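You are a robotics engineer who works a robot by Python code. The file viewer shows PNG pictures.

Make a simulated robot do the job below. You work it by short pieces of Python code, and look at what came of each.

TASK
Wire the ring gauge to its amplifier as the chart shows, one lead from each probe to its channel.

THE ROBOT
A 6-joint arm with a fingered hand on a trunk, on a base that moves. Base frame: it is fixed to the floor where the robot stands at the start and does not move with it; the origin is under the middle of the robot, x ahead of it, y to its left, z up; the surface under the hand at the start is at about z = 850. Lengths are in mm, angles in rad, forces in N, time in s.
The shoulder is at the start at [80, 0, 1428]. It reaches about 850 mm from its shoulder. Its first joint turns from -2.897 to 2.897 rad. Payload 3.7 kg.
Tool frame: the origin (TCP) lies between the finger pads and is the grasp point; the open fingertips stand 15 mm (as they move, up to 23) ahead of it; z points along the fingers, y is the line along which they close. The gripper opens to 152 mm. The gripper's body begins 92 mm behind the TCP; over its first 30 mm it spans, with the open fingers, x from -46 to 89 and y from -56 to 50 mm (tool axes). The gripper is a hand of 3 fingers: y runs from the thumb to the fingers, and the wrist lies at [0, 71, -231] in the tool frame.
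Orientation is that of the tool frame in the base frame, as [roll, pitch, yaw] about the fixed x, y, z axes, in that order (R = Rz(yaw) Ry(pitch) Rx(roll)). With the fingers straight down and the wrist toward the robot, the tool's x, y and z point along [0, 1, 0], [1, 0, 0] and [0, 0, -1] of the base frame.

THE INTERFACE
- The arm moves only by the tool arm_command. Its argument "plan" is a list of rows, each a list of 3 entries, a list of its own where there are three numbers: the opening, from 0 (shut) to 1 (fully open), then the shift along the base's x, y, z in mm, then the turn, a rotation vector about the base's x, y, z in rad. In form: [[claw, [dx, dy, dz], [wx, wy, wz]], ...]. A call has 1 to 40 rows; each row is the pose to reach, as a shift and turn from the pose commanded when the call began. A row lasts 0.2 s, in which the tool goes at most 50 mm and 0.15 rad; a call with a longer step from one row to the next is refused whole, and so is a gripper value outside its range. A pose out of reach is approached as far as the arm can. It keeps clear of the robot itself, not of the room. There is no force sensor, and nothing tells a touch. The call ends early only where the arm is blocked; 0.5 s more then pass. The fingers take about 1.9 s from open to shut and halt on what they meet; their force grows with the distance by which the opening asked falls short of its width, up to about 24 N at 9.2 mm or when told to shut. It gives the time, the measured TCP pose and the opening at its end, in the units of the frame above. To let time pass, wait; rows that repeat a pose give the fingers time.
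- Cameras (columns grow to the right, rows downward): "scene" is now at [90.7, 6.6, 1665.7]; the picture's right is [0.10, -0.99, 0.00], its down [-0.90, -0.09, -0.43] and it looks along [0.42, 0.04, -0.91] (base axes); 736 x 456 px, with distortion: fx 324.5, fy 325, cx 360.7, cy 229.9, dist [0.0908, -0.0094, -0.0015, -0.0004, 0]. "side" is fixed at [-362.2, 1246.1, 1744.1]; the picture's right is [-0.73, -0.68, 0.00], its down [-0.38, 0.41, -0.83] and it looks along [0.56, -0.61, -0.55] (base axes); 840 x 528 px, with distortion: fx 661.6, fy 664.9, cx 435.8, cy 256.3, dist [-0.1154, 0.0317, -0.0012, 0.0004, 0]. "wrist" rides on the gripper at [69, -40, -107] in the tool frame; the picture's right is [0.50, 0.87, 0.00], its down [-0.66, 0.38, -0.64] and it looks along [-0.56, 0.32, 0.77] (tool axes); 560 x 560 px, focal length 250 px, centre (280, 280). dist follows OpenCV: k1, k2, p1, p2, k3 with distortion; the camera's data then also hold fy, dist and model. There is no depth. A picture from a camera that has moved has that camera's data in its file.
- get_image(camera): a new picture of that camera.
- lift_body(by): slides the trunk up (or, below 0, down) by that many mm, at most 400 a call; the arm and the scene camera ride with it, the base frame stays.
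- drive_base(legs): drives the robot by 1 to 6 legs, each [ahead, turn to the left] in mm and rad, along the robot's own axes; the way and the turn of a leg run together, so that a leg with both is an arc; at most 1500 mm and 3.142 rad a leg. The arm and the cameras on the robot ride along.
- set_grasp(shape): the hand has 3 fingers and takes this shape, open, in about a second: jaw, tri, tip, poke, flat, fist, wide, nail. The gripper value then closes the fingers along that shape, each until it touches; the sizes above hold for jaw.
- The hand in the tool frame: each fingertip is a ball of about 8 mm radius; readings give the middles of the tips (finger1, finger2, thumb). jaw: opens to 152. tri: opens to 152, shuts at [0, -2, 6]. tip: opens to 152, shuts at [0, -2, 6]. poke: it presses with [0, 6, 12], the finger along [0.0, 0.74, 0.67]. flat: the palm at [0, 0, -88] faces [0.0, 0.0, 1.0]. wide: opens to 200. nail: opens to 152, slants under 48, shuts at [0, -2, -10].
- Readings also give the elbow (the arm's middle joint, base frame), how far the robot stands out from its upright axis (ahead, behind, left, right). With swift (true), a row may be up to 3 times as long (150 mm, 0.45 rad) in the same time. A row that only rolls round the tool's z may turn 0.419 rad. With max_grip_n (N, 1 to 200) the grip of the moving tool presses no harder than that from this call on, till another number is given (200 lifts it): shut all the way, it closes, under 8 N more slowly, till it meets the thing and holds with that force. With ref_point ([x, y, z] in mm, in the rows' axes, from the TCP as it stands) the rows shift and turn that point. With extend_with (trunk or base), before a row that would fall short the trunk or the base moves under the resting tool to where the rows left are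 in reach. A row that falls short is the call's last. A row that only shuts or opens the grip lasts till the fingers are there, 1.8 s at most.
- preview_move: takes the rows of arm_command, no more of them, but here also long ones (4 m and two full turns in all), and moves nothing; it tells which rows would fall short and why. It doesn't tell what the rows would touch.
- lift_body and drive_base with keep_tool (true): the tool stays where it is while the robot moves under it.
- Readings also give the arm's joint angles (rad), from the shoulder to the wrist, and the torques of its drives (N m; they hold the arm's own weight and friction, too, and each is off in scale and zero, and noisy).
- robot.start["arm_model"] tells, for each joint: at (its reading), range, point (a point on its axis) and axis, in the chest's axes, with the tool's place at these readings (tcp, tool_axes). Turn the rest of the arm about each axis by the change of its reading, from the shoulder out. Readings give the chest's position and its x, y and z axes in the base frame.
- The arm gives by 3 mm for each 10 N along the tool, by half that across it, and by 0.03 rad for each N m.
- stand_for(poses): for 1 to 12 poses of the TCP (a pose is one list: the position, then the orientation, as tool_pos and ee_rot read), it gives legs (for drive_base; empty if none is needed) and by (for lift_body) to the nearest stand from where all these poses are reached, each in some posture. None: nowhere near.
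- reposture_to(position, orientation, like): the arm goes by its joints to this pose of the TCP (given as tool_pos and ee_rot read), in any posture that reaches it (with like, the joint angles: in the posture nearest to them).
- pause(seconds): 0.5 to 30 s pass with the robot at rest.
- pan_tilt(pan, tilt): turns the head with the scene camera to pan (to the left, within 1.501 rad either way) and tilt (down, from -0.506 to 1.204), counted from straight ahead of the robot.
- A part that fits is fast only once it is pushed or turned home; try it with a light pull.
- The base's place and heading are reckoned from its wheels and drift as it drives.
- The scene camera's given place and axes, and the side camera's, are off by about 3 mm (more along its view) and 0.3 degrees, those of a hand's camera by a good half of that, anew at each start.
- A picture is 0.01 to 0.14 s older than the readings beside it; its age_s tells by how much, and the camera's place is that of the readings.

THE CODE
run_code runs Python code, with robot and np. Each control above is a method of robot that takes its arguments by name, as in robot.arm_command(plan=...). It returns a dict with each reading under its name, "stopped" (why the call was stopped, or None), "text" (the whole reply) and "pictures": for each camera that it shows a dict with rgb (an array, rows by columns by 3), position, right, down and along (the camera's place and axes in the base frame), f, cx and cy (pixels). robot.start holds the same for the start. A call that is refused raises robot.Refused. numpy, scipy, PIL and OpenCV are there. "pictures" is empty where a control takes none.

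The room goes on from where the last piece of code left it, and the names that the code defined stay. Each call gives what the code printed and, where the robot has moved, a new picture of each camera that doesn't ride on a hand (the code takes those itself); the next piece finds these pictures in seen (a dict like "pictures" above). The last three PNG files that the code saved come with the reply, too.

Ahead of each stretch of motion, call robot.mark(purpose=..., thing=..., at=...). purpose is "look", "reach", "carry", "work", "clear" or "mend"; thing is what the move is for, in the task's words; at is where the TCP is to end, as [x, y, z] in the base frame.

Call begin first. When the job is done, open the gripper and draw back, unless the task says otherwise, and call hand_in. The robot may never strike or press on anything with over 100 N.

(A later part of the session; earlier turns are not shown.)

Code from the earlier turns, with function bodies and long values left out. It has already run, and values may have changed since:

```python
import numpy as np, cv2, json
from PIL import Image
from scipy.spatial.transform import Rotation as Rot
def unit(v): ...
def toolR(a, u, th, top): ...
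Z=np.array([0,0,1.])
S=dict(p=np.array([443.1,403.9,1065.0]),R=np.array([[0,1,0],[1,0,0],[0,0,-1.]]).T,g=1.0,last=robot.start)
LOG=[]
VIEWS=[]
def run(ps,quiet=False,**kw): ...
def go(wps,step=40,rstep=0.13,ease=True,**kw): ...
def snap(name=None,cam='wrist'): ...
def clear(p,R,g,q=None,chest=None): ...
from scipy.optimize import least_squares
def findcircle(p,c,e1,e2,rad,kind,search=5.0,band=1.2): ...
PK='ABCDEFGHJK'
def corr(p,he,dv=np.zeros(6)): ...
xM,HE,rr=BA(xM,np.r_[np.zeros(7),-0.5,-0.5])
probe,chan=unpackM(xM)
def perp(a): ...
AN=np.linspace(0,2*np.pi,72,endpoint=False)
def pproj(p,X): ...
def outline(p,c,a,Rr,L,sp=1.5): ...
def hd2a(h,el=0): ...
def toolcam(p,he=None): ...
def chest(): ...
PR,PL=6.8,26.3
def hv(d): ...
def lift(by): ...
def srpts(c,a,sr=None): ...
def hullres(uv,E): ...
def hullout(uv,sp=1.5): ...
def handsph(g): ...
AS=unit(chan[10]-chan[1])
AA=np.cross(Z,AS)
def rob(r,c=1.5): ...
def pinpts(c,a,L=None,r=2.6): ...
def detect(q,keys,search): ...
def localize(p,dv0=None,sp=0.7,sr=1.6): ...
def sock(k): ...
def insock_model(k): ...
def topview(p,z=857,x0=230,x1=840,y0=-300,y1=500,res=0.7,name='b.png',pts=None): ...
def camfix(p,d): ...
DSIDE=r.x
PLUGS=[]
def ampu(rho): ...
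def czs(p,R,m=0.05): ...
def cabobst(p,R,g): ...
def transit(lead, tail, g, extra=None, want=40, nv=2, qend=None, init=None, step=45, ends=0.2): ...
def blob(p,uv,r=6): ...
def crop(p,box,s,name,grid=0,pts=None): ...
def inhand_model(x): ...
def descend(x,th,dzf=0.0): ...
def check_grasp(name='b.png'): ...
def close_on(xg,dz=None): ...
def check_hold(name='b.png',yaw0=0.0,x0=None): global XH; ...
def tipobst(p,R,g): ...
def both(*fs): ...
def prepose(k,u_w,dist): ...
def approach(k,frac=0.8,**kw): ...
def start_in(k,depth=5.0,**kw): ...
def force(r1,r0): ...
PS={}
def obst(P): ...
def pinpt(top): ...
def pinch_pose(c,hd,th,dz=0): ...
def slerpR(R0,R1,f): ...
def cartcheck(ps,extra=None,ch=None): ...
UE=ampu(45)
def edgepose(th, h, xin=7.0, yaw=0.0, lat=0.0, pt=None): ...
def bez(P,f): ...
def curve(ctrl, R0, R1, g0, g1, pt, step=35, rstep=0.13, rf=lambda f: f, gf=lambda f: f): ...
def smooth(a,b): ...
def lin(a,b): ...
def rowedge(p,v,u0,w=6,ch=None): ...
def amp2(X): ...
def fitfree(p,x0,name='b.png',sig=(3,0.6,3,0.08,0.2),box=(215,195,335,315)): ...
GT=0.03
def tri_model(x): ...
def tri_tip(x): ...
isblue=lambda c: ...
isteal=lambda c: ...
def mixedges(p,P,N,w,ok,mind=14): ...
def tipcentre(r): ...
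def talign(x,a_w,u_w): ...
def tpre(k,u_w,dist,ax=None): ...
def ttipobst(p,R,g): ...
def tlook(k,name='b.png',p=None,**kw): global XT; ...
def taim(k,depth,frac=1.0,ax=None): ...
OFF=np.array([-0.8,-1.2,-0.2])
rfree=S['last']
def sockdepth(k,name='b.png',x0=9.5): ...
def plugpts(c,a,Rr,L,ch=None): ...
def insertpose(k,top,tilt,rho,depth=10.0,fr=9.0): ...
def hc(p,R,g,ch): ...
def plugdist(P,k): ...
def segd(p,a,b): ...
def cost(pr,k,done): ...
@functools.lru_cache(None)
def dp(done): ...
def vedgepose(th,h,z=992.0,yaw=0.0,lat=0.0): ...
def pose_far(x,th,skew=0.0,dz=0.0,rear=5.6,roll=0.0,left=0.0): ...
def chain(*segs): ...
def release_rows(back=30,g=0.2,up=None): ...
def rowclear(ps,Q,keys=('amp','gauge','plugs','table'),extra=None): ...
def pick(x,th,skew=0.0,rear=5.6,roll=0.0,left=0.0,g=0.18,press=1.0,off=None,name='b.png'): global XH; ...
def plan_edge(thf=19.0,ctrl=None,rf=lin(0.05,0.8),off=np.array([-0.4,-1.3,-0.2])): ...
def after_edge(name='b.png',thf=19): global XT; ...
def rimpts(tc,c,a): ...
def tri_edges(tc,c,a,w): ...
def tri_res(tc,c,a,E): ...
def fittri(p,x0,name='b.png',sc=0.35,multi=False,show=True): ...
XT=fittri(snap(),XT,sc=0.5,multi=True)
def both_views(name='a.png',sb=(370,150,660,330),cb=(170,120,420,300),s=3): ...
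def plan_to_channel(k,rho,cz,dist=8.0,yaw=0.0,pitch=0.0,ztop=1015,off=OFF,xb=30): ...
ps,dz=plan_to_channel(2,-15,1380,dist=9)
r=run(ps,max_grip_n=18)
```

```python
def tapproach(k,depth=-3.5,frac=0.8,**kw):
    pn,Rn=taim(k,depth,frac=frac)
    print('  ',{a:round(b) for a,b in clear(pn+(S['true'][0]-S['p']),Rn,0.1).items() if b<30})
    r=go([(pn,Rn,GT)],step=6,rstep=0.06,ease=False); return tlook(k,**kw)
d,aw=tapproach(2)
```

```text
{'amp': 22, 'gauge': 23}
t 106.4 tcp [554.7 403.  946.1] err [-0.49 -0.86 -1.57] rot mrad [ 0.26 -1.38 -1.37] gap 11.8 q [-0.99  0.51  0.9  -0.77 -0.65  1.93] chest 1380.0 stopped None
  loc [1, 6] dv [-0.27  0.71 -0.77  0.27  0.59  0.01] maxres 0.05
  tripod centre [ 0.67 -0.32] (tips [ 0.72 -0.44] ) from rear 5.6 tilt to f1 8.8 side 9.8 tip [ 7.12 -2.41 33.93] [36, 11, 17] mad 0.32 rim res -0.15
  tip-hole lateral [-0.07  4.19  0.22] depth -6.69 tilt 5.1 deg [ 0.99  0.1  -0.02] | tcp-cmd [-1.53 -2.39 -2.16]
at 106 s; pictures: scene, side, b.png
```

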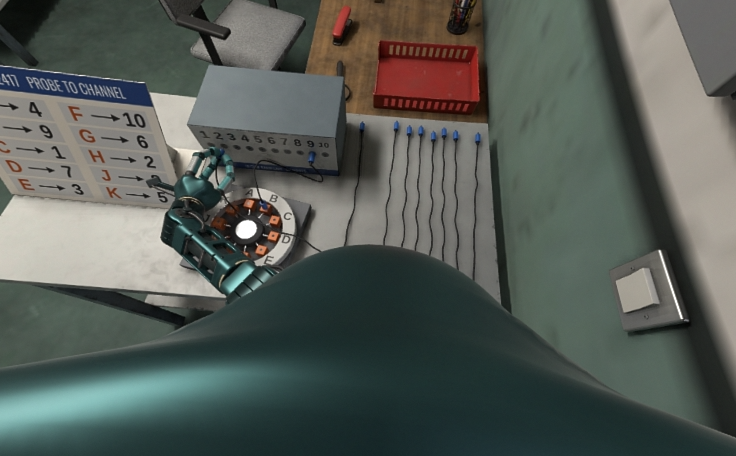

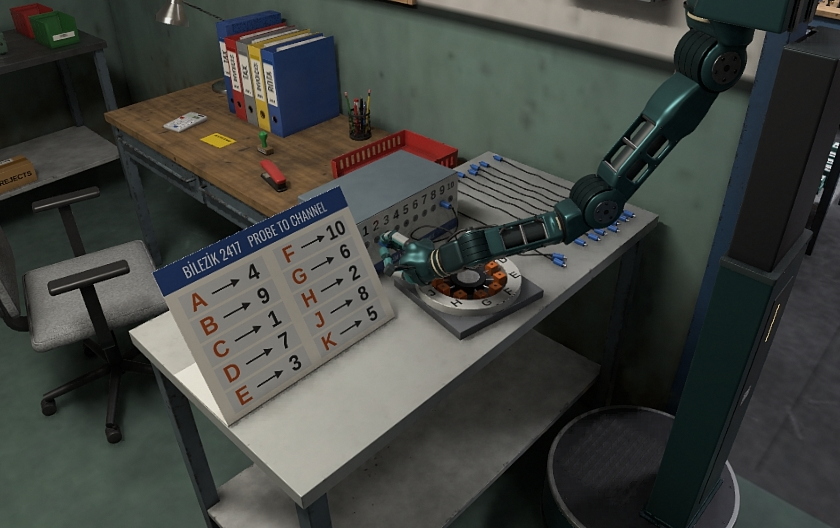

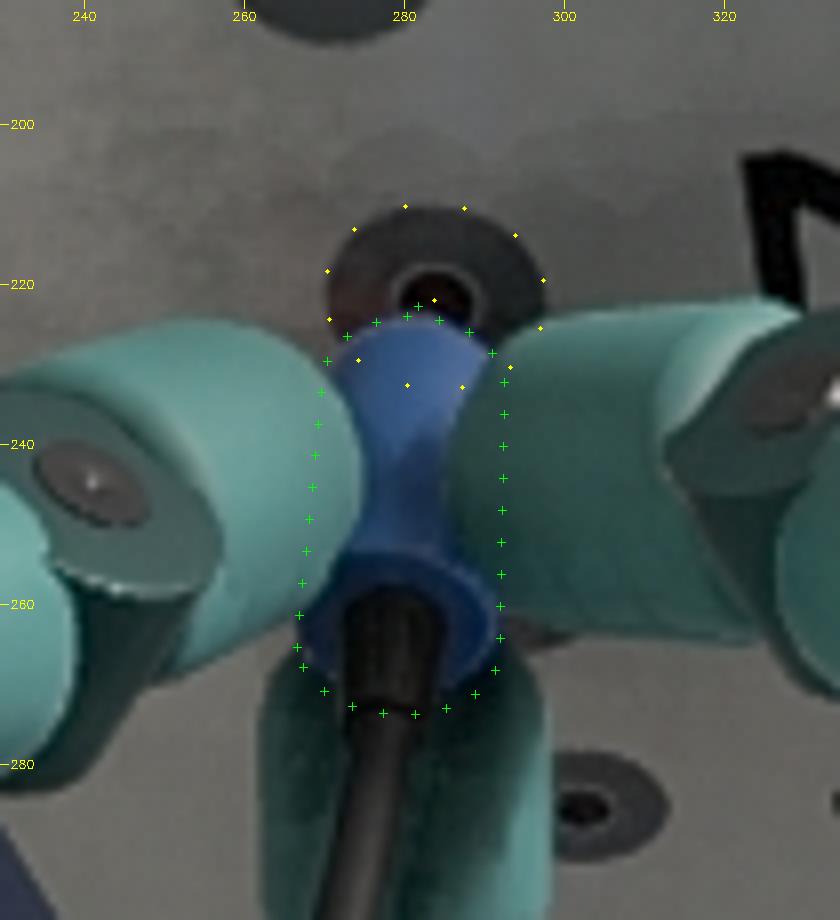

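```python
def fittri(p,x0,name='b.png',sc=0.35,multi=False,show=True):
    tc=toolcam(p); c0=tipcentre(p['r']); best=None; x0=np.array(x0,float)
    starts=[(x0,(1.5,1.5,1.2)),(x0,(3,2,1.5,1.2)),(x0,(5,3,2,1.5,1.2))]+[(x0+[0,0,d,tx,ty],(3,2,1.5,1.2)) for d,tx,ty in ((-1.2,-0.06,0.03),(1.2,0.06,-0.03))]
    if multi: starts+=[(x0+[0,0,d,tx,ty],(5,3,2,1.5,1.2)) for d in (-2.5,2.5) for tx,ty in ((0.1,0),(-0.05,0.09),(-0.05,-0.09))]
    for x,ws in starts:
        for it,w in enumerate(ws):
            E=tri_edges(tc,*tri_model(x),w)
            if w>4: E=(E[0],E[1][:0],E[2])
            xs=x.copy()
            r=least_squares(lambda x:np.r_[rob(tri_res(tc,*tri_model(x),E)/0.45,4 if w>4 else 1.0),(x[:2]-c0)/sc,(x[2]-xs[2])/5,(x[3:]-xs[3:])/0.3],x,x_scale='jac'); x=r.x
        n=[len(e) for e in E]; res=tri_res(tc,*tri_model(x),E); mad=np.median(np.abs(res)) if sum(n) else 9; s=np.exp(-0.5*(res/0.45)**2).sum()
        if best is None or s>best[0]: best=(s,x,E,n,mad,r)
    s,x,E,n,mad,r=best; tip,a=tri_tip(x)
    if show: print('  tripod centre',x[:2],'(tips',c0,') from rear %.1f'%x[2],'tilt to f1 %.1f side %.1f'%(np.degrees(np.arcsin(a@hv(30))),np.degrees(np.arcsin(a@hv(-60)))),'tip',tip,n,'mad %.2f score %.0f'%(mad,s),'rim res %.2f'%(np.median(hullres(rimpts(tc,*tri_model(x)),E[2])) if n[2] else 0))
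    if name:
        c,a=tri_model(x); box=(245,205,315,295); s_=10
        im=crop(tc,box,s_,name,10,np.vstack([outline(tc,c,a,PR,PL,3)[0],hullout(pproj(tc,pinpts(c,a)),2.5)[0],hullout(pproj(tc,srpts(c,a)),3)[0]]))
        for u,v in np.vstack(E): cv2.circle(im,(int((u-box[0]+0.5)*s_),int((v-box[1]+0.5)*s_)),2,(255,0,0),-1)
        Image.fromarray(im).save(name)
    return x
XT=np.array([0.28,-0.61,3.6,0.151,0.009])
d,aw=tlook(2,p=VIEWS[-1],name=None); fittri(VIEWS[-1],XT)
```

```text
loc [1, 6] dv [-0.27  0.71 -0.77  0.27  0.59  0.01] maxres 0.05
  tripod centre [ 0.66 -0.52] (tips [ 0.72 -0.44] ) from rear 3.9 tilt to f1 6.8 side 5.4 tip [ 5.38 -1.21 36.01] [38, 14, 18] mad 0.20 score 53 rim res -0.12
  tip-hole lateral [-0.03  1.87 -0.36] depth -4.92 tilt 1.8 deg [ 1.    0.02 -0.03] | tcp-cmd [-1.53 -2.39 -2.16]
  tripod centre [ 0.61 -0.52] (tips [ 0.72 -0.44] ) from rear 3.9 tilt to f1 7.0 side 5.5 tip [ 5.39 -1.21 36.02] [37, 13, 19] mad 0.23 score 51 rim res -0.10
at 106 s; pictures: b.png
```

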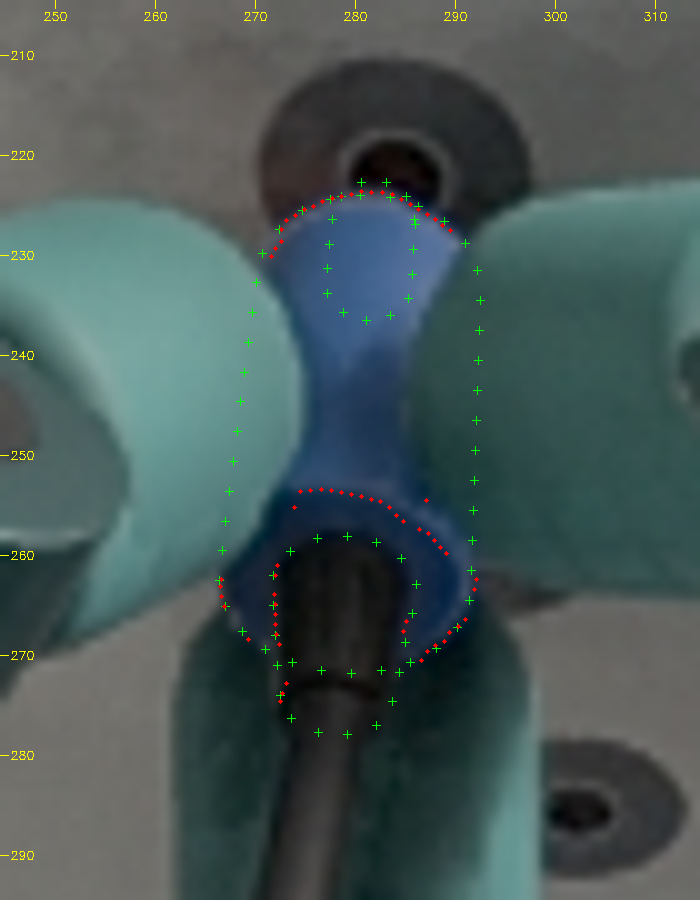

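```python
def tstart(k,bias=np.zeros(3),depth=10.0,frac=0.0,**kw):
    global rfree
    rfree=S['last']; c,ax=sock(k)
    pa,Ra=taim(k,-1.0,frac=frac); pb,Rb=taim(k,depth,frac=frac)
    robot.mark(purpose='work',thing='push plug into '+('probe ' if isinstance(k,str) else 'channel ')+str(k),at=(pb+ax*(10-depth)).tolist())
    r=go([(pa+bias,Ra,GT),(pb+bias,Rb,GT)],step=4.0,ease=False); print('  force',force(r,rfree)); return tlook(k,**kw)
d,aw=tstart(2,bias=np.array([0,0.3,0]))
```

```text
t 107.7 tcp [566.1 400.5 947.8] err [-4.04 -2.03 -0.23] rot mrad [ 1.08 -2.3   1.95] gap 13.0 q [-0.96  0.54  0.86 -0.76 -0.62  1.93] chest 1379.5 stopped None
  force [ 5.75 -1.06 -0.54]
  loc [1] dv [-0.39 -0.19 -1.16  0.3   0.82 -0.23] maxres 0.05
  tripod centre [ 0.52 -0.42] (tips [0.72 0.62] ) from rear 4.8 tilt to f1 7.2 side 5.6 tip [ 5.32 -1.07 35.13] [38, 8, 16] mad 0.21 score 49 rim res 0.14
  tip-hole lateral [ 0.01 -0.39 -0.05] depth 6.11 tilt 1.6 deg [ 1.    0.03 -0.03] | tcp-cmd [-4.53 -3.1  -2.34]
at 108 s; pictures: scene, side, b.png
```

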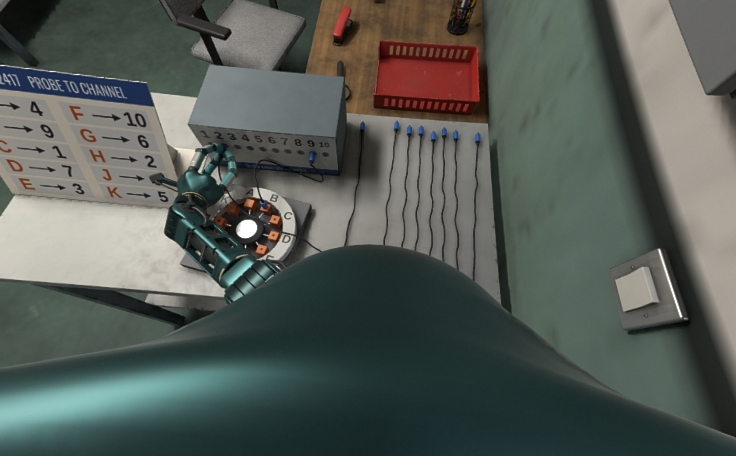

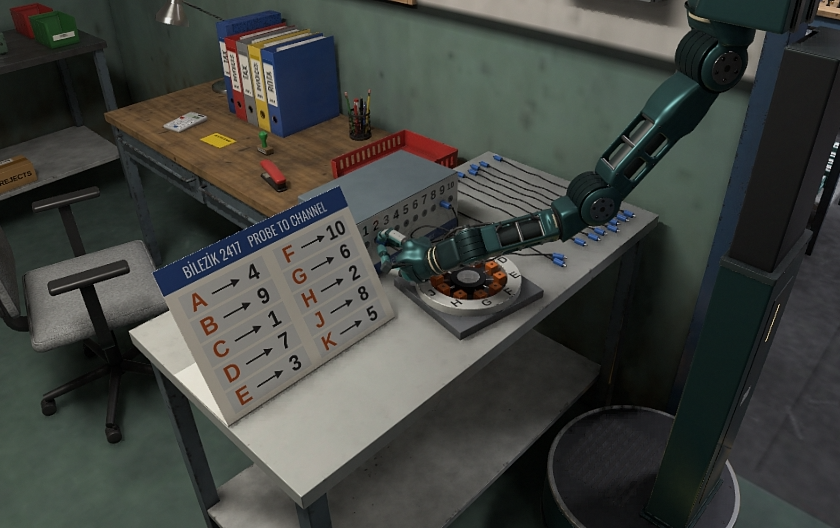

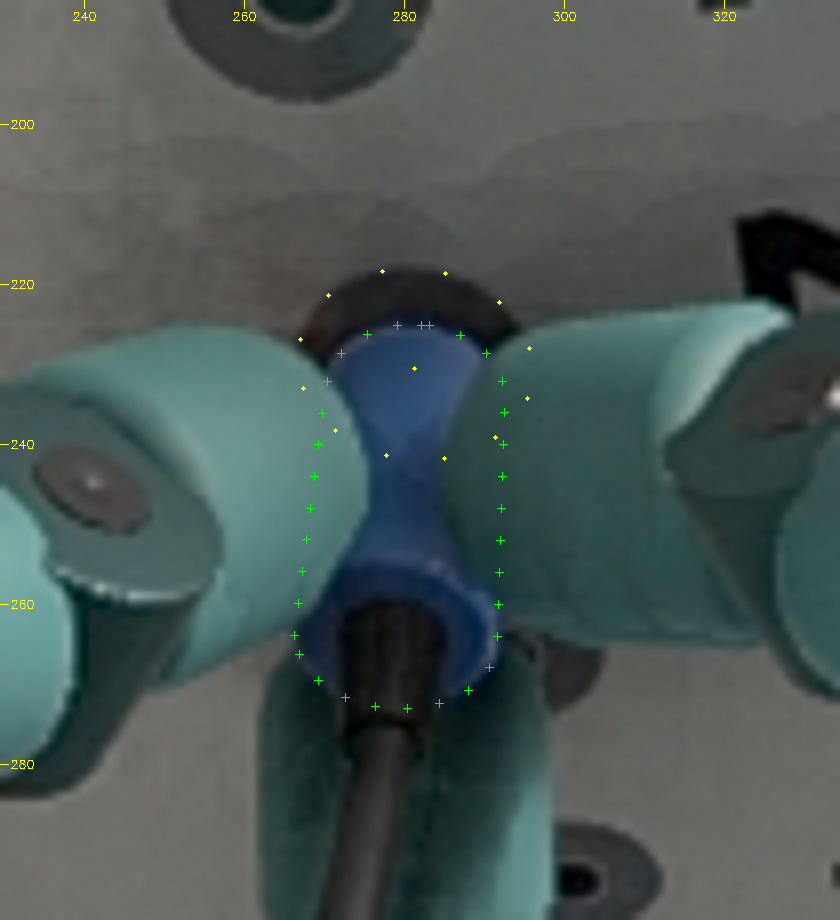

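```python
def lagof(k):
    c,ax=sock(k); return (np.array(rfree['tool_pos'])-PFREE-(np.array(S['last']['tool_pos'])-S['p']))@ax
def thome(k,depth_now,lag_now,lag=10.0,**kw):
    c,ax=sock(k); r=go([(S['p']+ax*(10.0-depth_now+lag-lag_now),S['R'],GT)],step=4.2,ease=False); print('  force',force(r,rfree)); return tlook(k,**kw)
d,aw=thome(2,6.1,3.0)
```

```text
t 108.8 tcp [571.1 400.6 945.1] err [-9.94 -2.11 -2.93] rot mrad [0.57 0.05 1.  ] gap 13.5 q [-0.95  0.56  0.81 -0.77 -0.59  1.94] chest 1379.4 stopped None
  force [10.84 -0.5   2.24]
  loc [1, 5] dv [-0.65  0.79 -0.35 -0.46  0.31 -0.41] maxres 0.09
  tripod centre [-0.25 -0.15] (tips [-0.06  0.17] ) from rear 4.8 tilt to f1 9.7 side 3.4 tip [ 5.08  0.85 34.97] [22, 17, 20] mad 0.16 score 51 rim res -0.03
  tip-hole lateral [ 0.03 -1.57  0.76] depth 10.83 tilt 1.7 deg [ 1.   -0.    0.02] | tcp-cmd [-10.53  -2.87  -2.77]
at 109 s; pictures: scene, side, b.png
```

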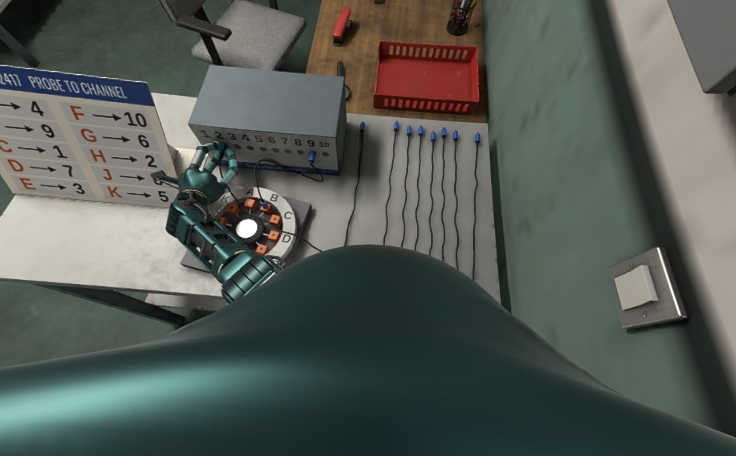

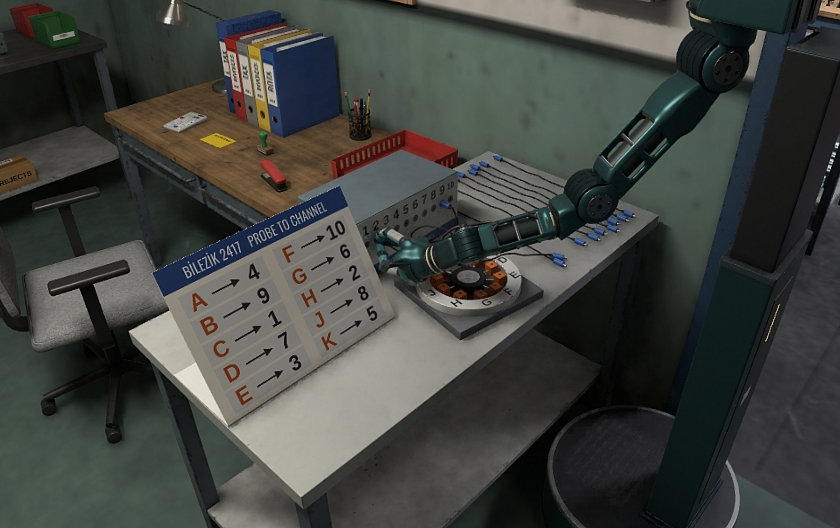

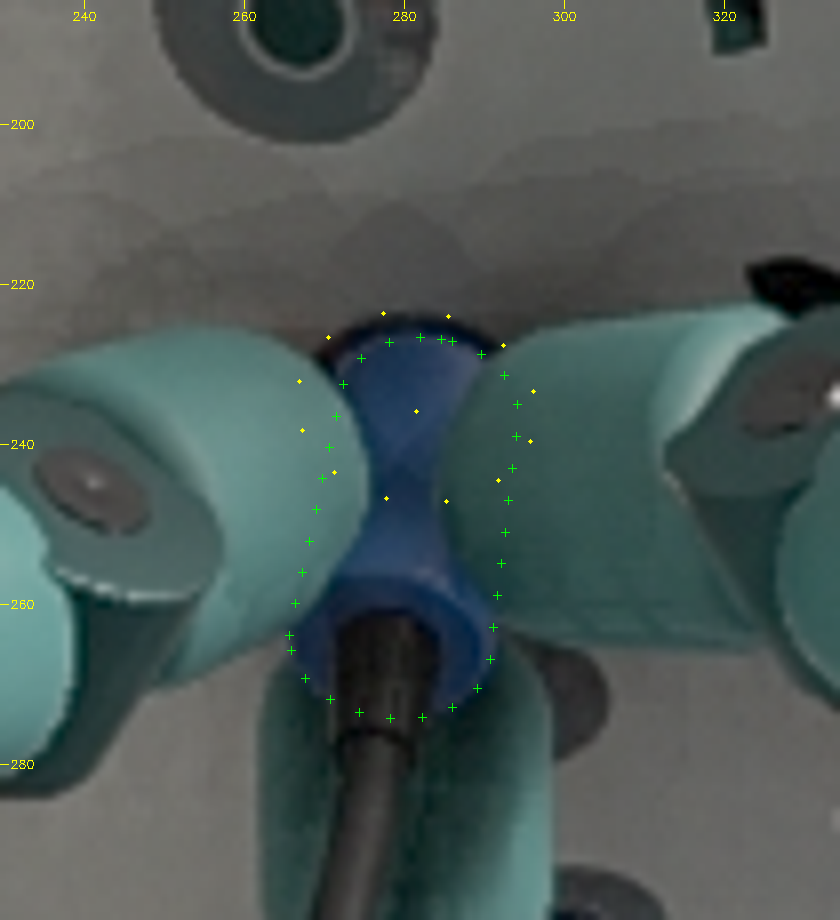

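```python
def depthfit(p,k,x0=9.8,name=None):
    q=corr(p,HE,p['dv']); m=insock_model(k); x=np.array([x0,0,0,0,0.])
    for w in (2,1.5,1.2):
        E=tri_edges(q,*m(x),w)
        r=least_squares(lambda x:np.r_[rob(tri_res(q,*m(x),E)/0.45,1.0),x[1:3]/0.02,x[3:5]/0.12],x,x_scale='jac'); x=r.x
    print('  socket',k,'depth %.2f'%x[0],'tilt',np.degrees(x[1:3]),'off',x[3:],[len(e) for e in E],'mad %.2f'%np.median(np.abs(tri_res(q,*m(x),E))))
    return x[0]
for v,x0 in zip(VIEWS[53:58],(4,8,9.8,9.8,9.8)): depthfit(v,9,x0)
depthfit(VIEWS[-2],2,6); depthfit(VIEWS[-1],2)
```

```text
socket 9 depth 4.11 tilt [-0.95 -0.27] off [0.01 0.01] [44, 22, 24] mad 0.16
  socket 9 depth 8.10 tilt [ 0.08 -0.66] off [0.01 0.01] [44, 28, 24] mad 0.17
  socket 9 depth 9.82 tilt [0.18 0.08] off [ 0.02 -0.  ] [49, 27, 25] mad 0.19
  socket 9 depth 9.85 tilt [0.36 0.14] off [-0.01 -0.02] [43, 25, 24] mad 0.14
  socket 9 depth 9.91 tilt [-0.7  -0.43] off [0.05 0.02] [47, 25, 24] mad 0.19
  socket 2 depth 5.47 tilt [-0.16 -1.96] off [0.   0.05] [36, 8, 16] mad 0.18
  socket 2 depth 9.69 tilt [ 0.23 -0.54] off [0.03 0.01] [22, 18, 19] mad 0.18
at 109 s; pictures: none, as the robot has not moved
```

```python
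def tpull(k,extra=0.0,pull=2.8,name='b.png'):
    c,ax=sock(k); lag=(S['p']-np.array(S['last']['tool_pos']))@ax-LAG0; p0=S['p'].copy(); R=S['R']
    back=lag+pull+0.8
    ps=([(p0+ax*extra,R,GT),(p0+ax*extra,R,GT)] if extra else [])+[(p0-ax*back*0.55,R,GT),(p0-ax*back,R,GT)]
    r=run(ps); print('  force',force(r,rfree),'lag %.1f'%((S['p']-np.array(r['tool_pos']))@ax-LAG0))
    p=snap(); localize(p); 
    if name: crop(p,(230,185,335,300),6,name,20)
    return depthfit(p,k)
LAG0=0.5
tpull(2,extra=3.0)
```

```text
t 110.1 tcp [572.6 400.5 946.6] err [ 4.63 -1.99 -1.43] rot mrad [ 0.26 -1.38 -1.37] gap 12.2 q [-0.96  0.55  0.85 -0.76 -0.61  1.92] chest 1380.2 stopped None
  force [-4.02 -1.75 -0.29] lag -5.1
  loc: none
  socket 2 depth 12.23 tilt [-0.37 -1.02] off [0.01 0.03] [2, 2, 10] mad 0.22
at 110 s; pictures: scene, side, b.png
```

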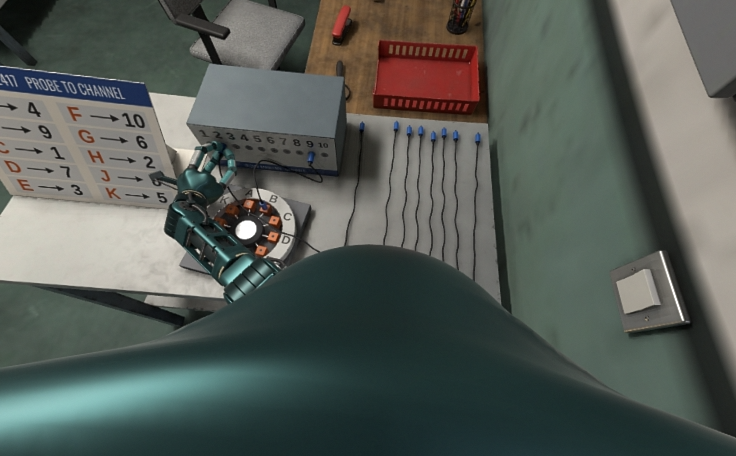

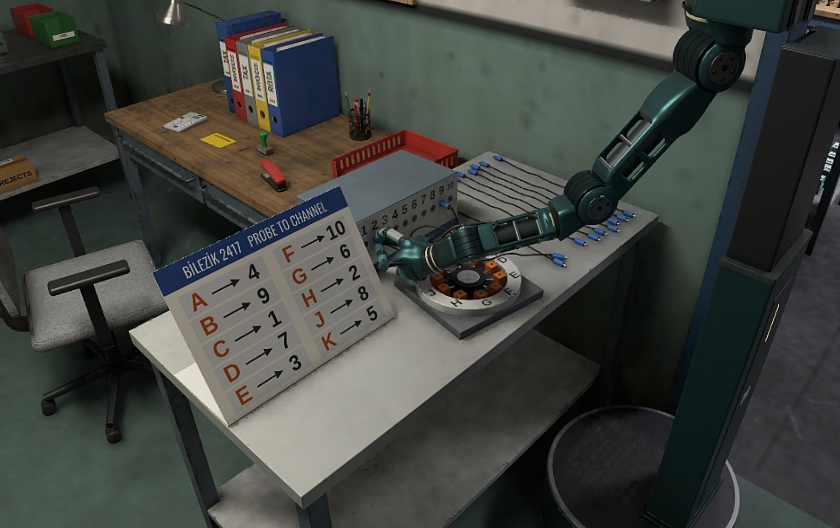

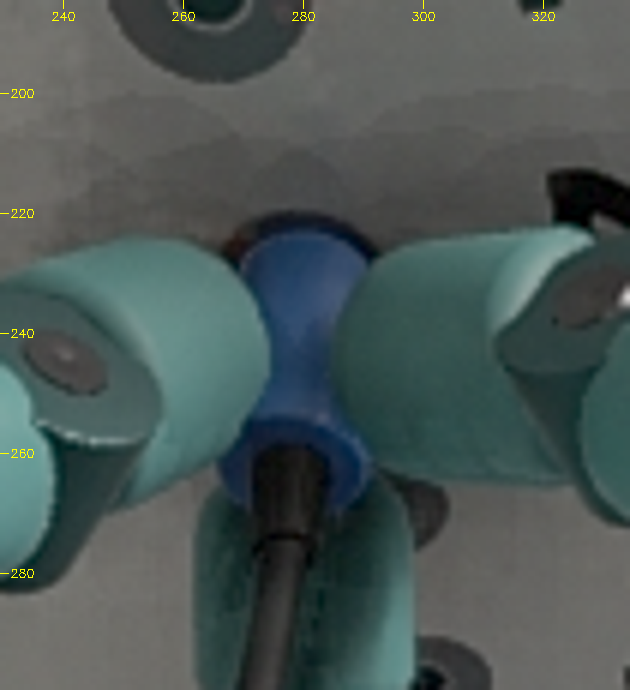

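```python
def localize(p,dv0=None,sp=1.0,sr=1.8,show=True):
    keys=[k for k in list(PK)+list(range(1,11)) if k not in PLUGS]
    for d0,se in (((np.zeros(6) if dv0 is None else dv0),3),(np.zeros(6),6)):
        dv=d0
        for it in range(2):
            ob=detect(corr(p,HE,dv),keys,se if it==0 else 0)
            if not ob: break
            X=np.array([probe[k] if isinstance(k,str) else chan[k] for k,_ in ob]); U=np.array([u for _,u in ob])
            r=least_squares(lambda d:np.r_[rob(((pproj(corr(p,HE,d),X)-U)/0.2).ravel(),2),d[:3]/sp,d[3:]/sr],dv); dv=r.x
        if ob: break
    if show:
        if ob: print('  loc',[k for k,_ in ob],'dv',dv,'maxres %.2f'%np.abs(pproj(corr(p,HE,dv),X)-U).max())
        else: print('  loc: none')
    p['ob']=ob; p['dv']=dv
    return corr(p,HE,dv)
def gapfit(p,k,x0=9.8,name=None):
    # camera place from the free sockets, then from the rim of this socket's disc; then the plug's depth
    q=corr(p,HE,p['dv']); c,ax=sock(k); e1,e2=perp(ax); ring=c+9.0*(np.cos(AN)[:,None]*e1+np.sin(AN)[:,None]*e2); dv=p['dv'].copy()
    ob=p['ob']; X=np.array([probe[j] if isinstance(j,str) else chan[j] for j,_ in ob]).reshape(-1,3); U=np.array([u for _,u in ob]).reshape(-1,2)
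    for w in (5,2):
        P,N=hullout(pproj(corr(p,HE,dv),ring),1.0); m=N[:,1]<-0.7
        E=mixedges(p,P[m],N[m],w,lambda P,ci,co:co.mean()>1.4*ci.mean() and not isblue(co) and not isteal(co) and not isteal(ci))
        dv=least_squares(lambda d:np.r_[rob(hullres(pproj(corr(p,HE,d),ring),E)/0.5,1.5),rob(((pproj(corr(p,HE,d),X)-U)/0.2).ravel(),2) if len(X) else [],d[:3]/2,d[3:]/1.8],dv).x
    pp=dict(p); pp['dv']=dv; print('  disc edges',len(E),'dv',dv); return depthfit(pp,k,x0)
p=VIEWS[-1]; localize(p); gapfit(p,2); gapfit(VIEWS[-2],2)
for v in VIEWS[55:58]: gapfit(v,9)
print(S['last']['chest position'],LOG[-2]['chest position'],S['last']['robot x, y, heading'])
```

```text
loc: none
  disc edges 9 dv [-2.47 -3.22 -1.4   0.01  0.2  -0.47]
  socket 2 depth 9.49 tilt [-1.54 -1.97] off [0.03 0.14] [19, 13, 18] mad 0.20
  disc edges 16 dv [-0.99  0.86 -0.34 -0.46  0.02  0.18]
  socket 2 depth 9.58 tilt [ 0.18 -0.54] off [0.03 0.01] [22, 19, 20] mad 0.17
  disc edges 6 dv [-1.26 -0.21 -0.49  1.22 -0.03 -0.88]
  socket 9 depth 9.50 tilt [0.07 0.07] off [0.02 0.  ] [49, 26, 25] mad 0.19
  disc edges 12 dv [-3.45 -0.4   0.68  2.    0.03 -2.34]
  socket 9 depth 8.61 tilt [-0.82 -0.49] off [0.12 0.06] [40, 24, 24] mad 0.15
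  disc edges 11 dv [-2.19  0.47 -1.63  2.76  0.07 -2.12]
  socket 9 depth 9.39 tilt [-0.69 -0.44] off [0.06 0.02] [45, 24, 24] mad 0.18
[2.1, 1.5, 1380.2] [-4.0, 0.2, 1379.4] [-1.3, -0.0, -0.005]
at 110 s; pictures: none, as the robot has not moved
```

```python
PLUGS.append(2)
sd=camfix(snap(cam='side'),DSIDE)
topview(sd,z=857,x0=230,x1=480,y0=-130,y1=220,res=0.3,name='a.png');
crop(sd,(500,225,600,285),12,'b.png',10);
```

```text
at 110 s; pictures: a.png, b.png
```

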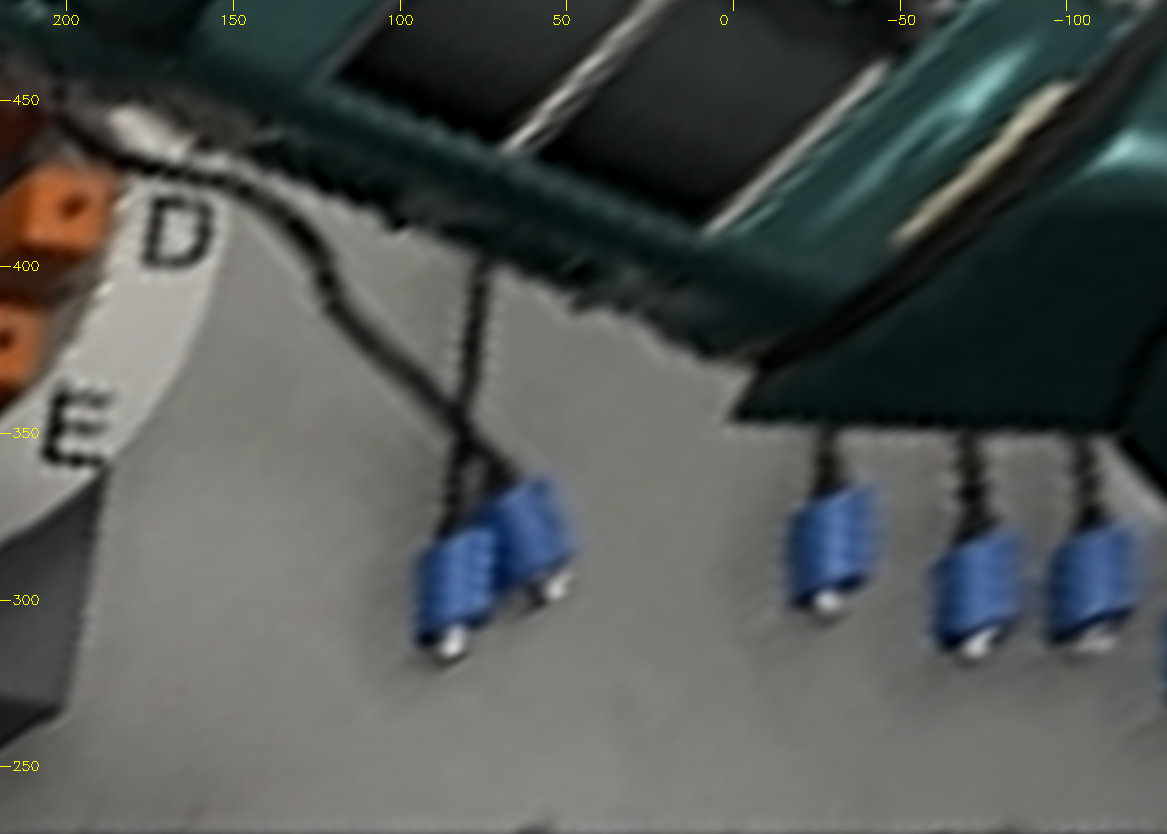

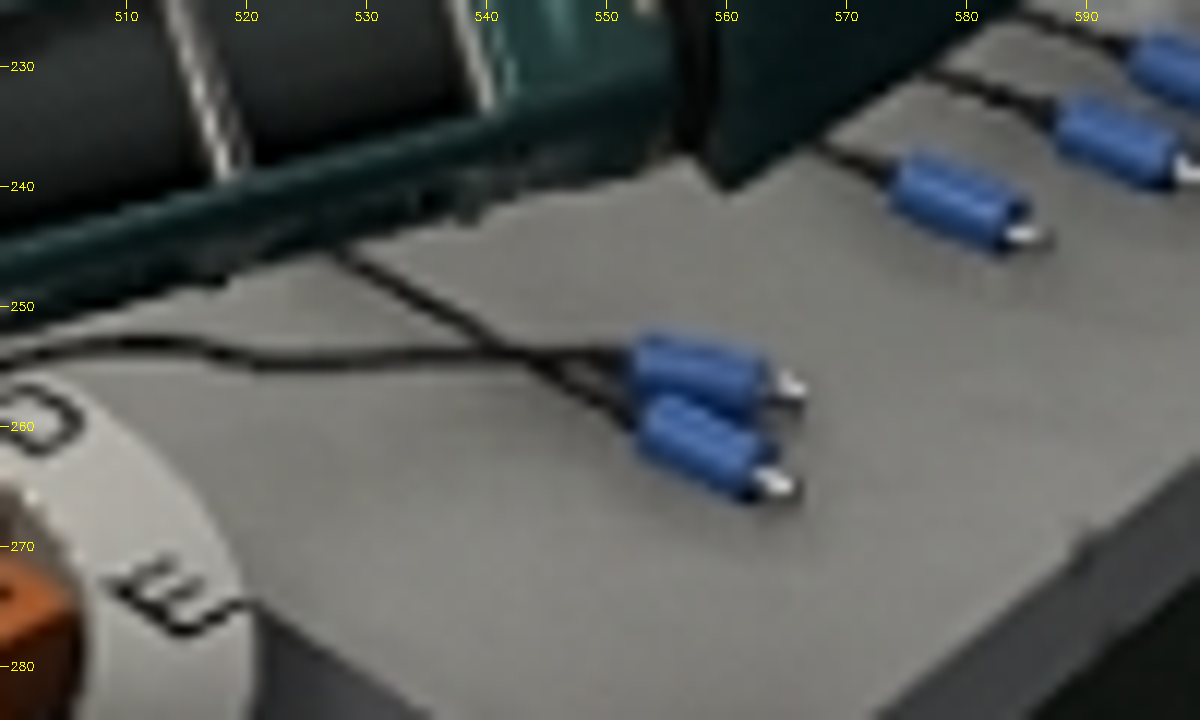

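```python
def fingersph(g):
    Hs=handsph(g); o=[Hs]
    for i in range(3):
        F=Hs[i*6:i*6+5]
        for a,b in zip(F[:3],F[1:4]): o.append(np.array([a+(b-a)*f for f in (0.33,0.66)]))
    return np.vstack(o)
def lyingdist(P,x):
    a=hd2a(x[2]); Q=P-np.r_[x[:2],857.0]; s=Q@a; rad=np.linalg.norm(Q-s[:,None]*a,axis=1); d=[]
    for lo,hi,rr_ in ((-13.15,13.15,6.8),(-21.2,-13,3.5),(13,22.1,2.65)):
        D=np.c_[rad-rr_,np.maximum(lo-s,s-hi)]; d.append(np.linalg.norm(np.maximum(D,0),axis=1)+np.minimum(D.max(1),0))
    return np.min(d,0)
def lyingclear(p,R,g,x):
    Hs=fingersph(g); return (lyingdist(Hs[:,:3]@R.T+p,x)-Hs[:,3]).min()
n3=np.array([319.5,62,np.radians(207)]); n2=np.array([303,83.5,np.radians(176)])
def tip_pose(xy,z,hd,th,g,finger=1):
    R=toolR(hv(hd),Z,th,'f1'); return np.r_[xy,z]-R@handsph(g)[finger*6,:3],R
for hd in (205,225,240):
    for th in (65,75,85):
        p_,R_=tip_pose((297,66),861.5,hd,th,0.26); o=hc(p_,R_,0.26,1440)
        print(hd,th,czs(p_,R_),round(lyingclear(p_,R_,0.26,n2),1),round(lyingclear(p_,R_,0.26,n3),1),o and ({a:round(b) for a,b in o[0].items() if b<45},np.round(o[1],2)))
for hd in (215,230,245):
    p_,R_=pose_far(np.array([340,35,np.radians(hd)]),38); o=hc(p_,R_,0.18,1440)
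    print('pick',hd,czs(p_,R_),round(lyingclear(p_,R_,0.18,n2),1),o and ({a:round(b) for a,b in o[0].items() if b<45},np.round(o[1],2)))
```

```text
205 65 (1370, 1470) -3.1 -1.3 ({'table': 1}, array([-0.45, -0.06,  1.76, -0.6 , -1.72, -2.3 ]))
205 75 (1330, 1470) -1.6 -1.3 ({'table': 1}, array([-0.45, -0.18,  1.9 , -0.59, -1.59, -2.21]))
205 85 (1290, 1470) -0.9 -1.3 ({'table': 1}, array([-0.45, -0.3 ,  2.  , -0.6 , -1.42, -2.1 ]))
225 65 (1320, 1470) -3.5 -1.3 ({'table': 1}, array([-0.51, -0.1 ,  1.8 , -0.58, -1.56, -2.54]))
225 75 (1290, 1470) -1.8 -1.3 ({'table': 1}, array([-0.46, -0.22,  1.93, -0.52, -1.41, -2.5 ]))
225 85 (1290, 1470) -0.8 -1.3 ({'table': 1}, array([-0.39, -0.33,  2.02, -0.46, -1.2 , -2.46]))
240 65 (1330, 1470) -3.3 -1.3 ({'table': 1}, array([-0.55, -0.14,  1.84, -0.53, -1.44, -2.73]))
240 75 (1310, 1470) -1.5 -1.3 ({'table': 1}, array([-0.45, -0.25,  1.96, -0.43, -1.28, -2.73]))
240 85 (1300, 1470) -0.5 -1.3 ({'table': 1}, array([-0.33, -0.35,  2.02, -0.29, -1.08, -2.79]))
pick 215 (1370, 1470) 8.2 ({'table': -3}, array([-0.46,  0.37,  0.96, -0.66, -1.71, -2.49]))
pick 230 (1340, 1470) -1.2 ({'table': -3}, array([-0.56,  0.28,  1.12, -0.72, -1.66, -2.65]))
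pick 245 (1390, 1470) -5.0 ({'table': -3}, array([-0.66,  0.17,  1.27, -0.75, -1.58, -2.8 ]))
at 110 s; pictures: none, as the robot has not moved
```

```python
CBOX=[[330,190,850],[600,420,975]]
def letgo(k,back=26,g=0.2,chest_to=None):
    c,ax=sock(k); p,R=S['p'],S['R']; z=R[:,2]; lag=(p-np.array(S['last']['tool_pos']))@ax-LAG0; p=p-ax*np.clip(lag,-4,4)*0.7
    dirn=unit(z+ax*0.3)
    ps=[(p,R,0.11),(p-dirn*2,R,g),(p-dirn*back*0.5,R,g),(p-dirn*back,R,g)]
    robot.mark(purpose='clear',thing='plug in '+('probe ' if isinstance(k,str) else 'channel ')+str(k),at=ps[-1][0].tolist())
    return ps
r=run(letgo(2),max_grip_n=6); p=snap('a.png'); localize(p); depthfit(p,2)
lift(1440-S['last']['chest position'][2])
pn,Rn=tip_pose((292,65),861.5+30,215,80,0.26)
qe=hc(pn,Rn,0.26,1440)[1]
ps=transit([],[(pn,Rn)],0.26,extra=cabobst,want=30,nv=2,qend=qe)
```

```text
t 111.6 tcp [545.  402.  948.4] err [ 0.04 -2.49 -2.07] rot mrad [ 0.26 -1.38 -2.37] gap 29.2 q [-1.01  0.49  0.96 -0.75 -0.69  1.92] chest 1379.4 stopped None
  loc: none
  socket 2 depth 13.07 tilt [-3.16 -1.91] off [0.09 0.4 ] [59, 9, 9] mad 0.38
lift 112.9 [545.9, 403.1, 1009.9] err [ 0.94 -1.39 -1.17] [0.8, -0.5, 1439.6] None
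rows 29 min clearance {'table': (31, 28), 'amp': (34, 0), 'chart': (53, 0), 'plugs': (42, 0), 'cab': (17, 0)}
  path (545, 391, 1019) (540, 350, 1047) (530, 311, 1064) (516, 278, 1069) (499, 252, 1066) (480, 233, 1056) (460, 217, 1042) (438, 189, 1023) (414, 156, 1004) (390, 127, 985) (371, 108, 968) (350, 90, 948) (328, 69, 928) (308, 49, 910) (295, 35, 899)
  q range [-1.   -0.3   1.03 -0.74 -1.59 -2.36] [-0.45  0.46  2.27 -0.55 -0.76  1.83]
   every row is in reach
at 113 s; pictures: scene, side, a.png
```

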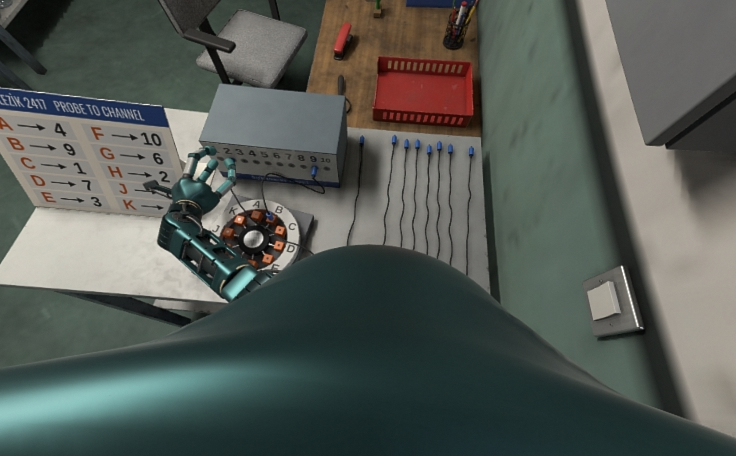

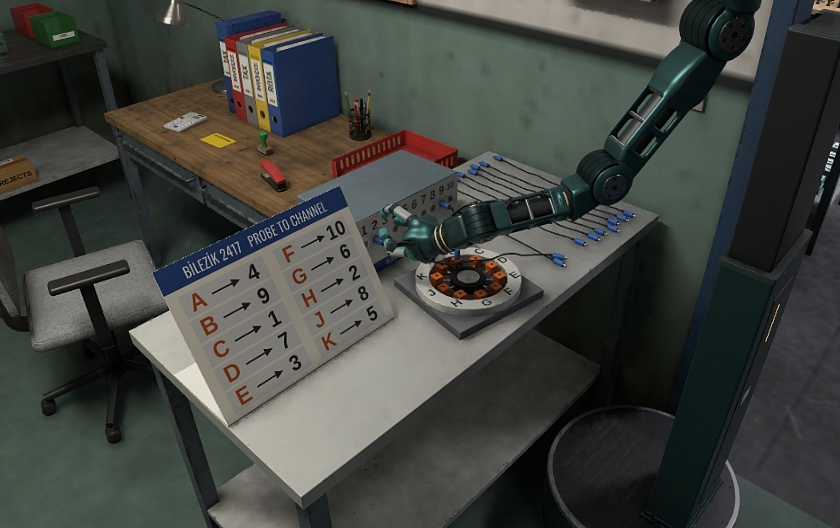

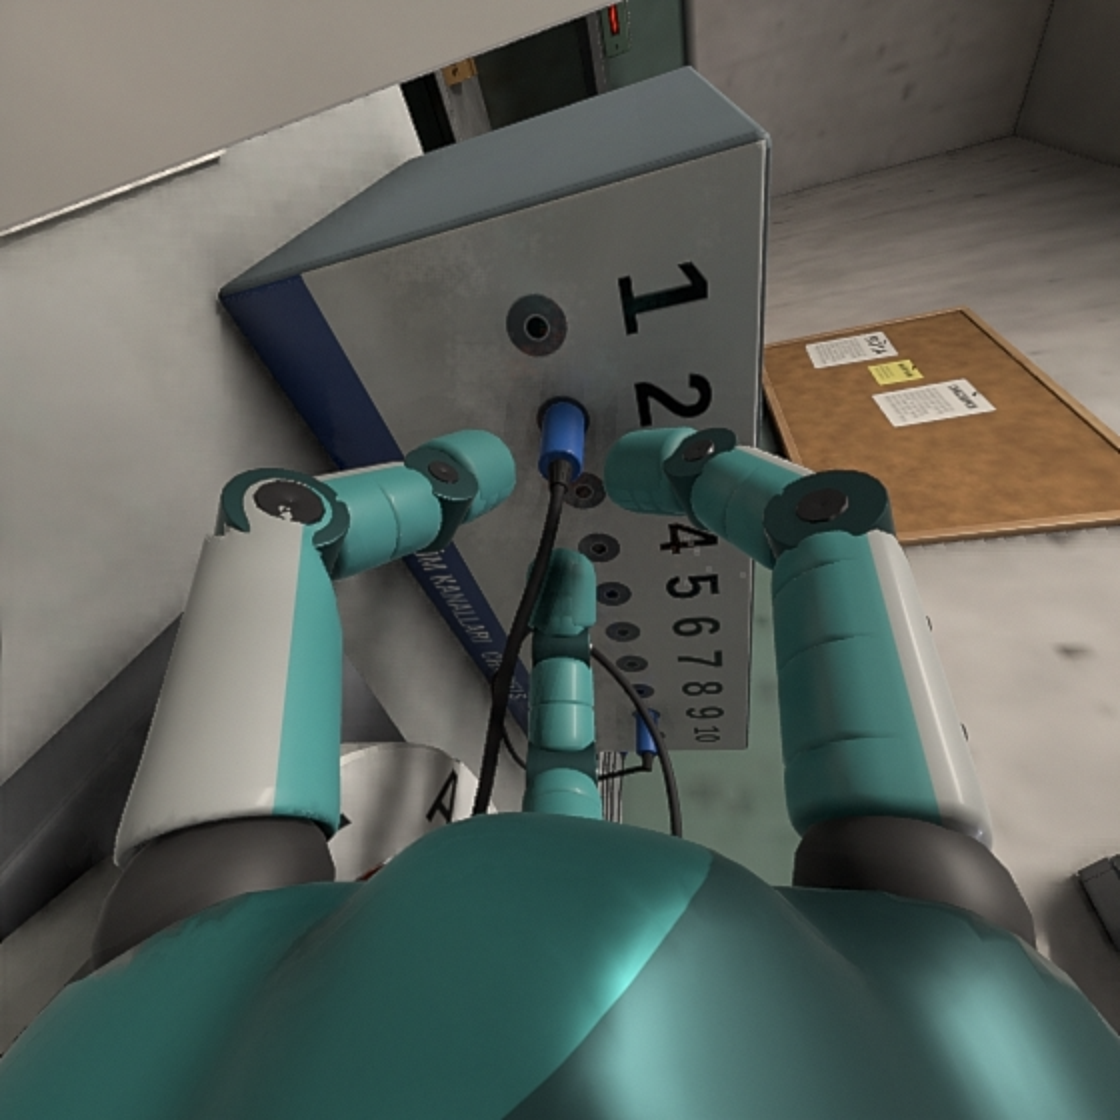

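```python
p=VIEWS[-1]; q0=corr(p,HE)
pts=np.vstack([[chan[k]+9*(np.cos(t)*AS+np.sin(t)*Z) for t in AN[::9]]+[chan[k]] for k in range(1,9)])
crop(q0,(230,130,350,360),5,'a.png',20,pproj(q0,pts))
for k in (1,3,4,5,6):
    try:
        d=findcircle(q0,chan[k],AS,-Z,9.0,'amp',6); print(k,{a:(np.round(b,2) if not isinstance(b,dict) else '') for a,b in d.items() if a in('uv','rms','n','r','st')},pproj(q0,chan[k]))
    except Exception as e: print(k,e)
```

```text
1 {'uv': array([267.78, 163.  ]), 'r': np.float64(8.72), 'rms': np.float64(0.05), 'n': np.int64(48), 'st': np.float64(0.71)} [[266.94 169.3 ]]
3 {'uv': array([291.33, 245.4 ]), 'r': np.float64(8.4), 'rms': np.float64(0.45), 'n': np.int64(42), 'st': np.float64(0.53)} [[290.85 250.26]]
4 {'uv': array([299.02, 273.65]), 'r': np.float64(8.75), 'rms': np.float64(0.12), 'n': np.int64(43), 'st': np.float64(0.56)} [[299.01 277.9 ]]
5 {'uv': array([305.84, 296.63]), 'r': np.float64(8.66), 'rms': np.float64(0.39), 'n': np.int64(48), 'st': np.float64(0.51)} [[305.61 300.25]]
6 {'uv': array([310.91, 315.58]), 'r': np.float64(8.81), 'rms': np.float64(0.19), 'n': np.int64(47), 'st': np.float64(0.34)} [[311.06 318.71]]
at 113 s; pictures: a.png
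```

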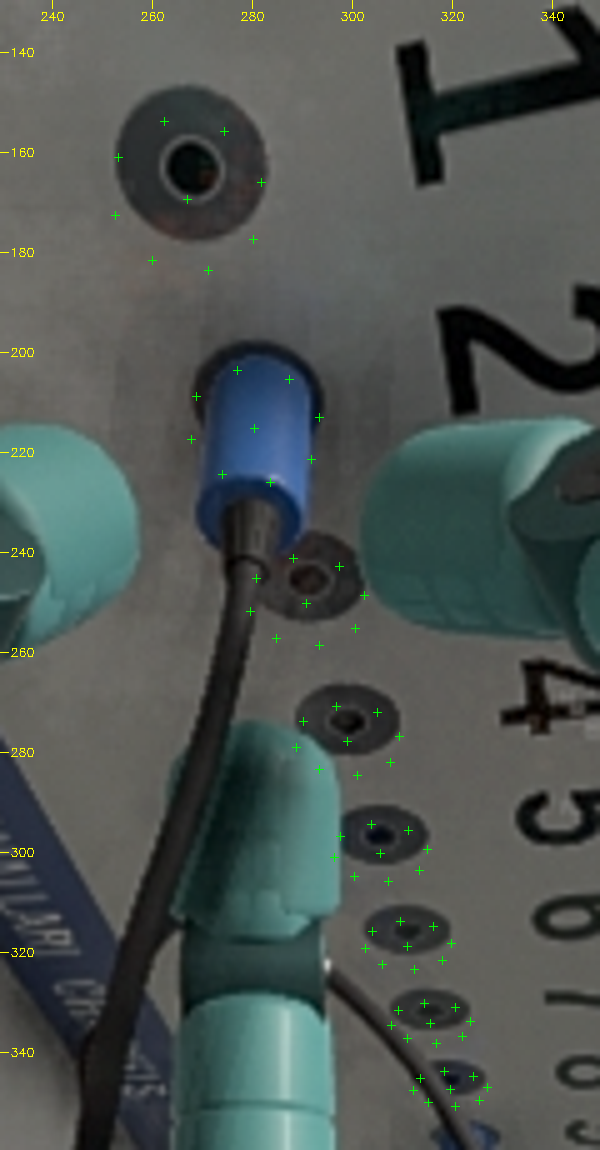

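```python
def shift(a,b,box):
    A=cv2.cvtColor(a['rgb'],cv2.COLOR_RGB2GRAY).astype(np.float32); B=cv2.cvtColor(b['rgb'],cv2.COLOR_RGB2GRAY).astype(np.float32)
    x0,y0,x1,y1=box; W=np.array([[1,0,x0],[0,1,y0]],np.float32)
    cc,W=cv2.findTransformECC(A[y0:y1,x0:x1],B,W,cv2.MOTION_TRANSLATION,(3,100,1e-5),None,3); return np.round(W[:,2]-[x0,y0],2),round(cc,3)
s0=PS['side']; s1=snap(cam='side')
for n,b in dict(amp_left_back=(292,190,320,212),amp_right_back=(385,143,420,160),amp_blue=(378,255,392,275),gauge=(445,295,530,340),chart=(180,240,360,380),robot_base=(545,410,660,520),table=(120,320,160,350)).items(): print(n,shift(s0,s1,b))
p=snap(); q0=corr(p,HE); Image.fromarray(p['rgb']).save('b.png')
```

```text
amp_left_back (array([ 0.06, -0.06]), 0.995)
amp_right_back (array([ 0.13, -0.04]), 0.998)
amp_blue (array([-0.88, -0.64]), 0.963)
gauge (array([0.01, 0.12]), 0.952)
chart (array([-0.,  0.]), 0.999)
robot_base (array([0.02, 0.07]), 0.995)
table (array([0.05, 0.02]), 1.0)
at 113 s; pictures: b.png
```

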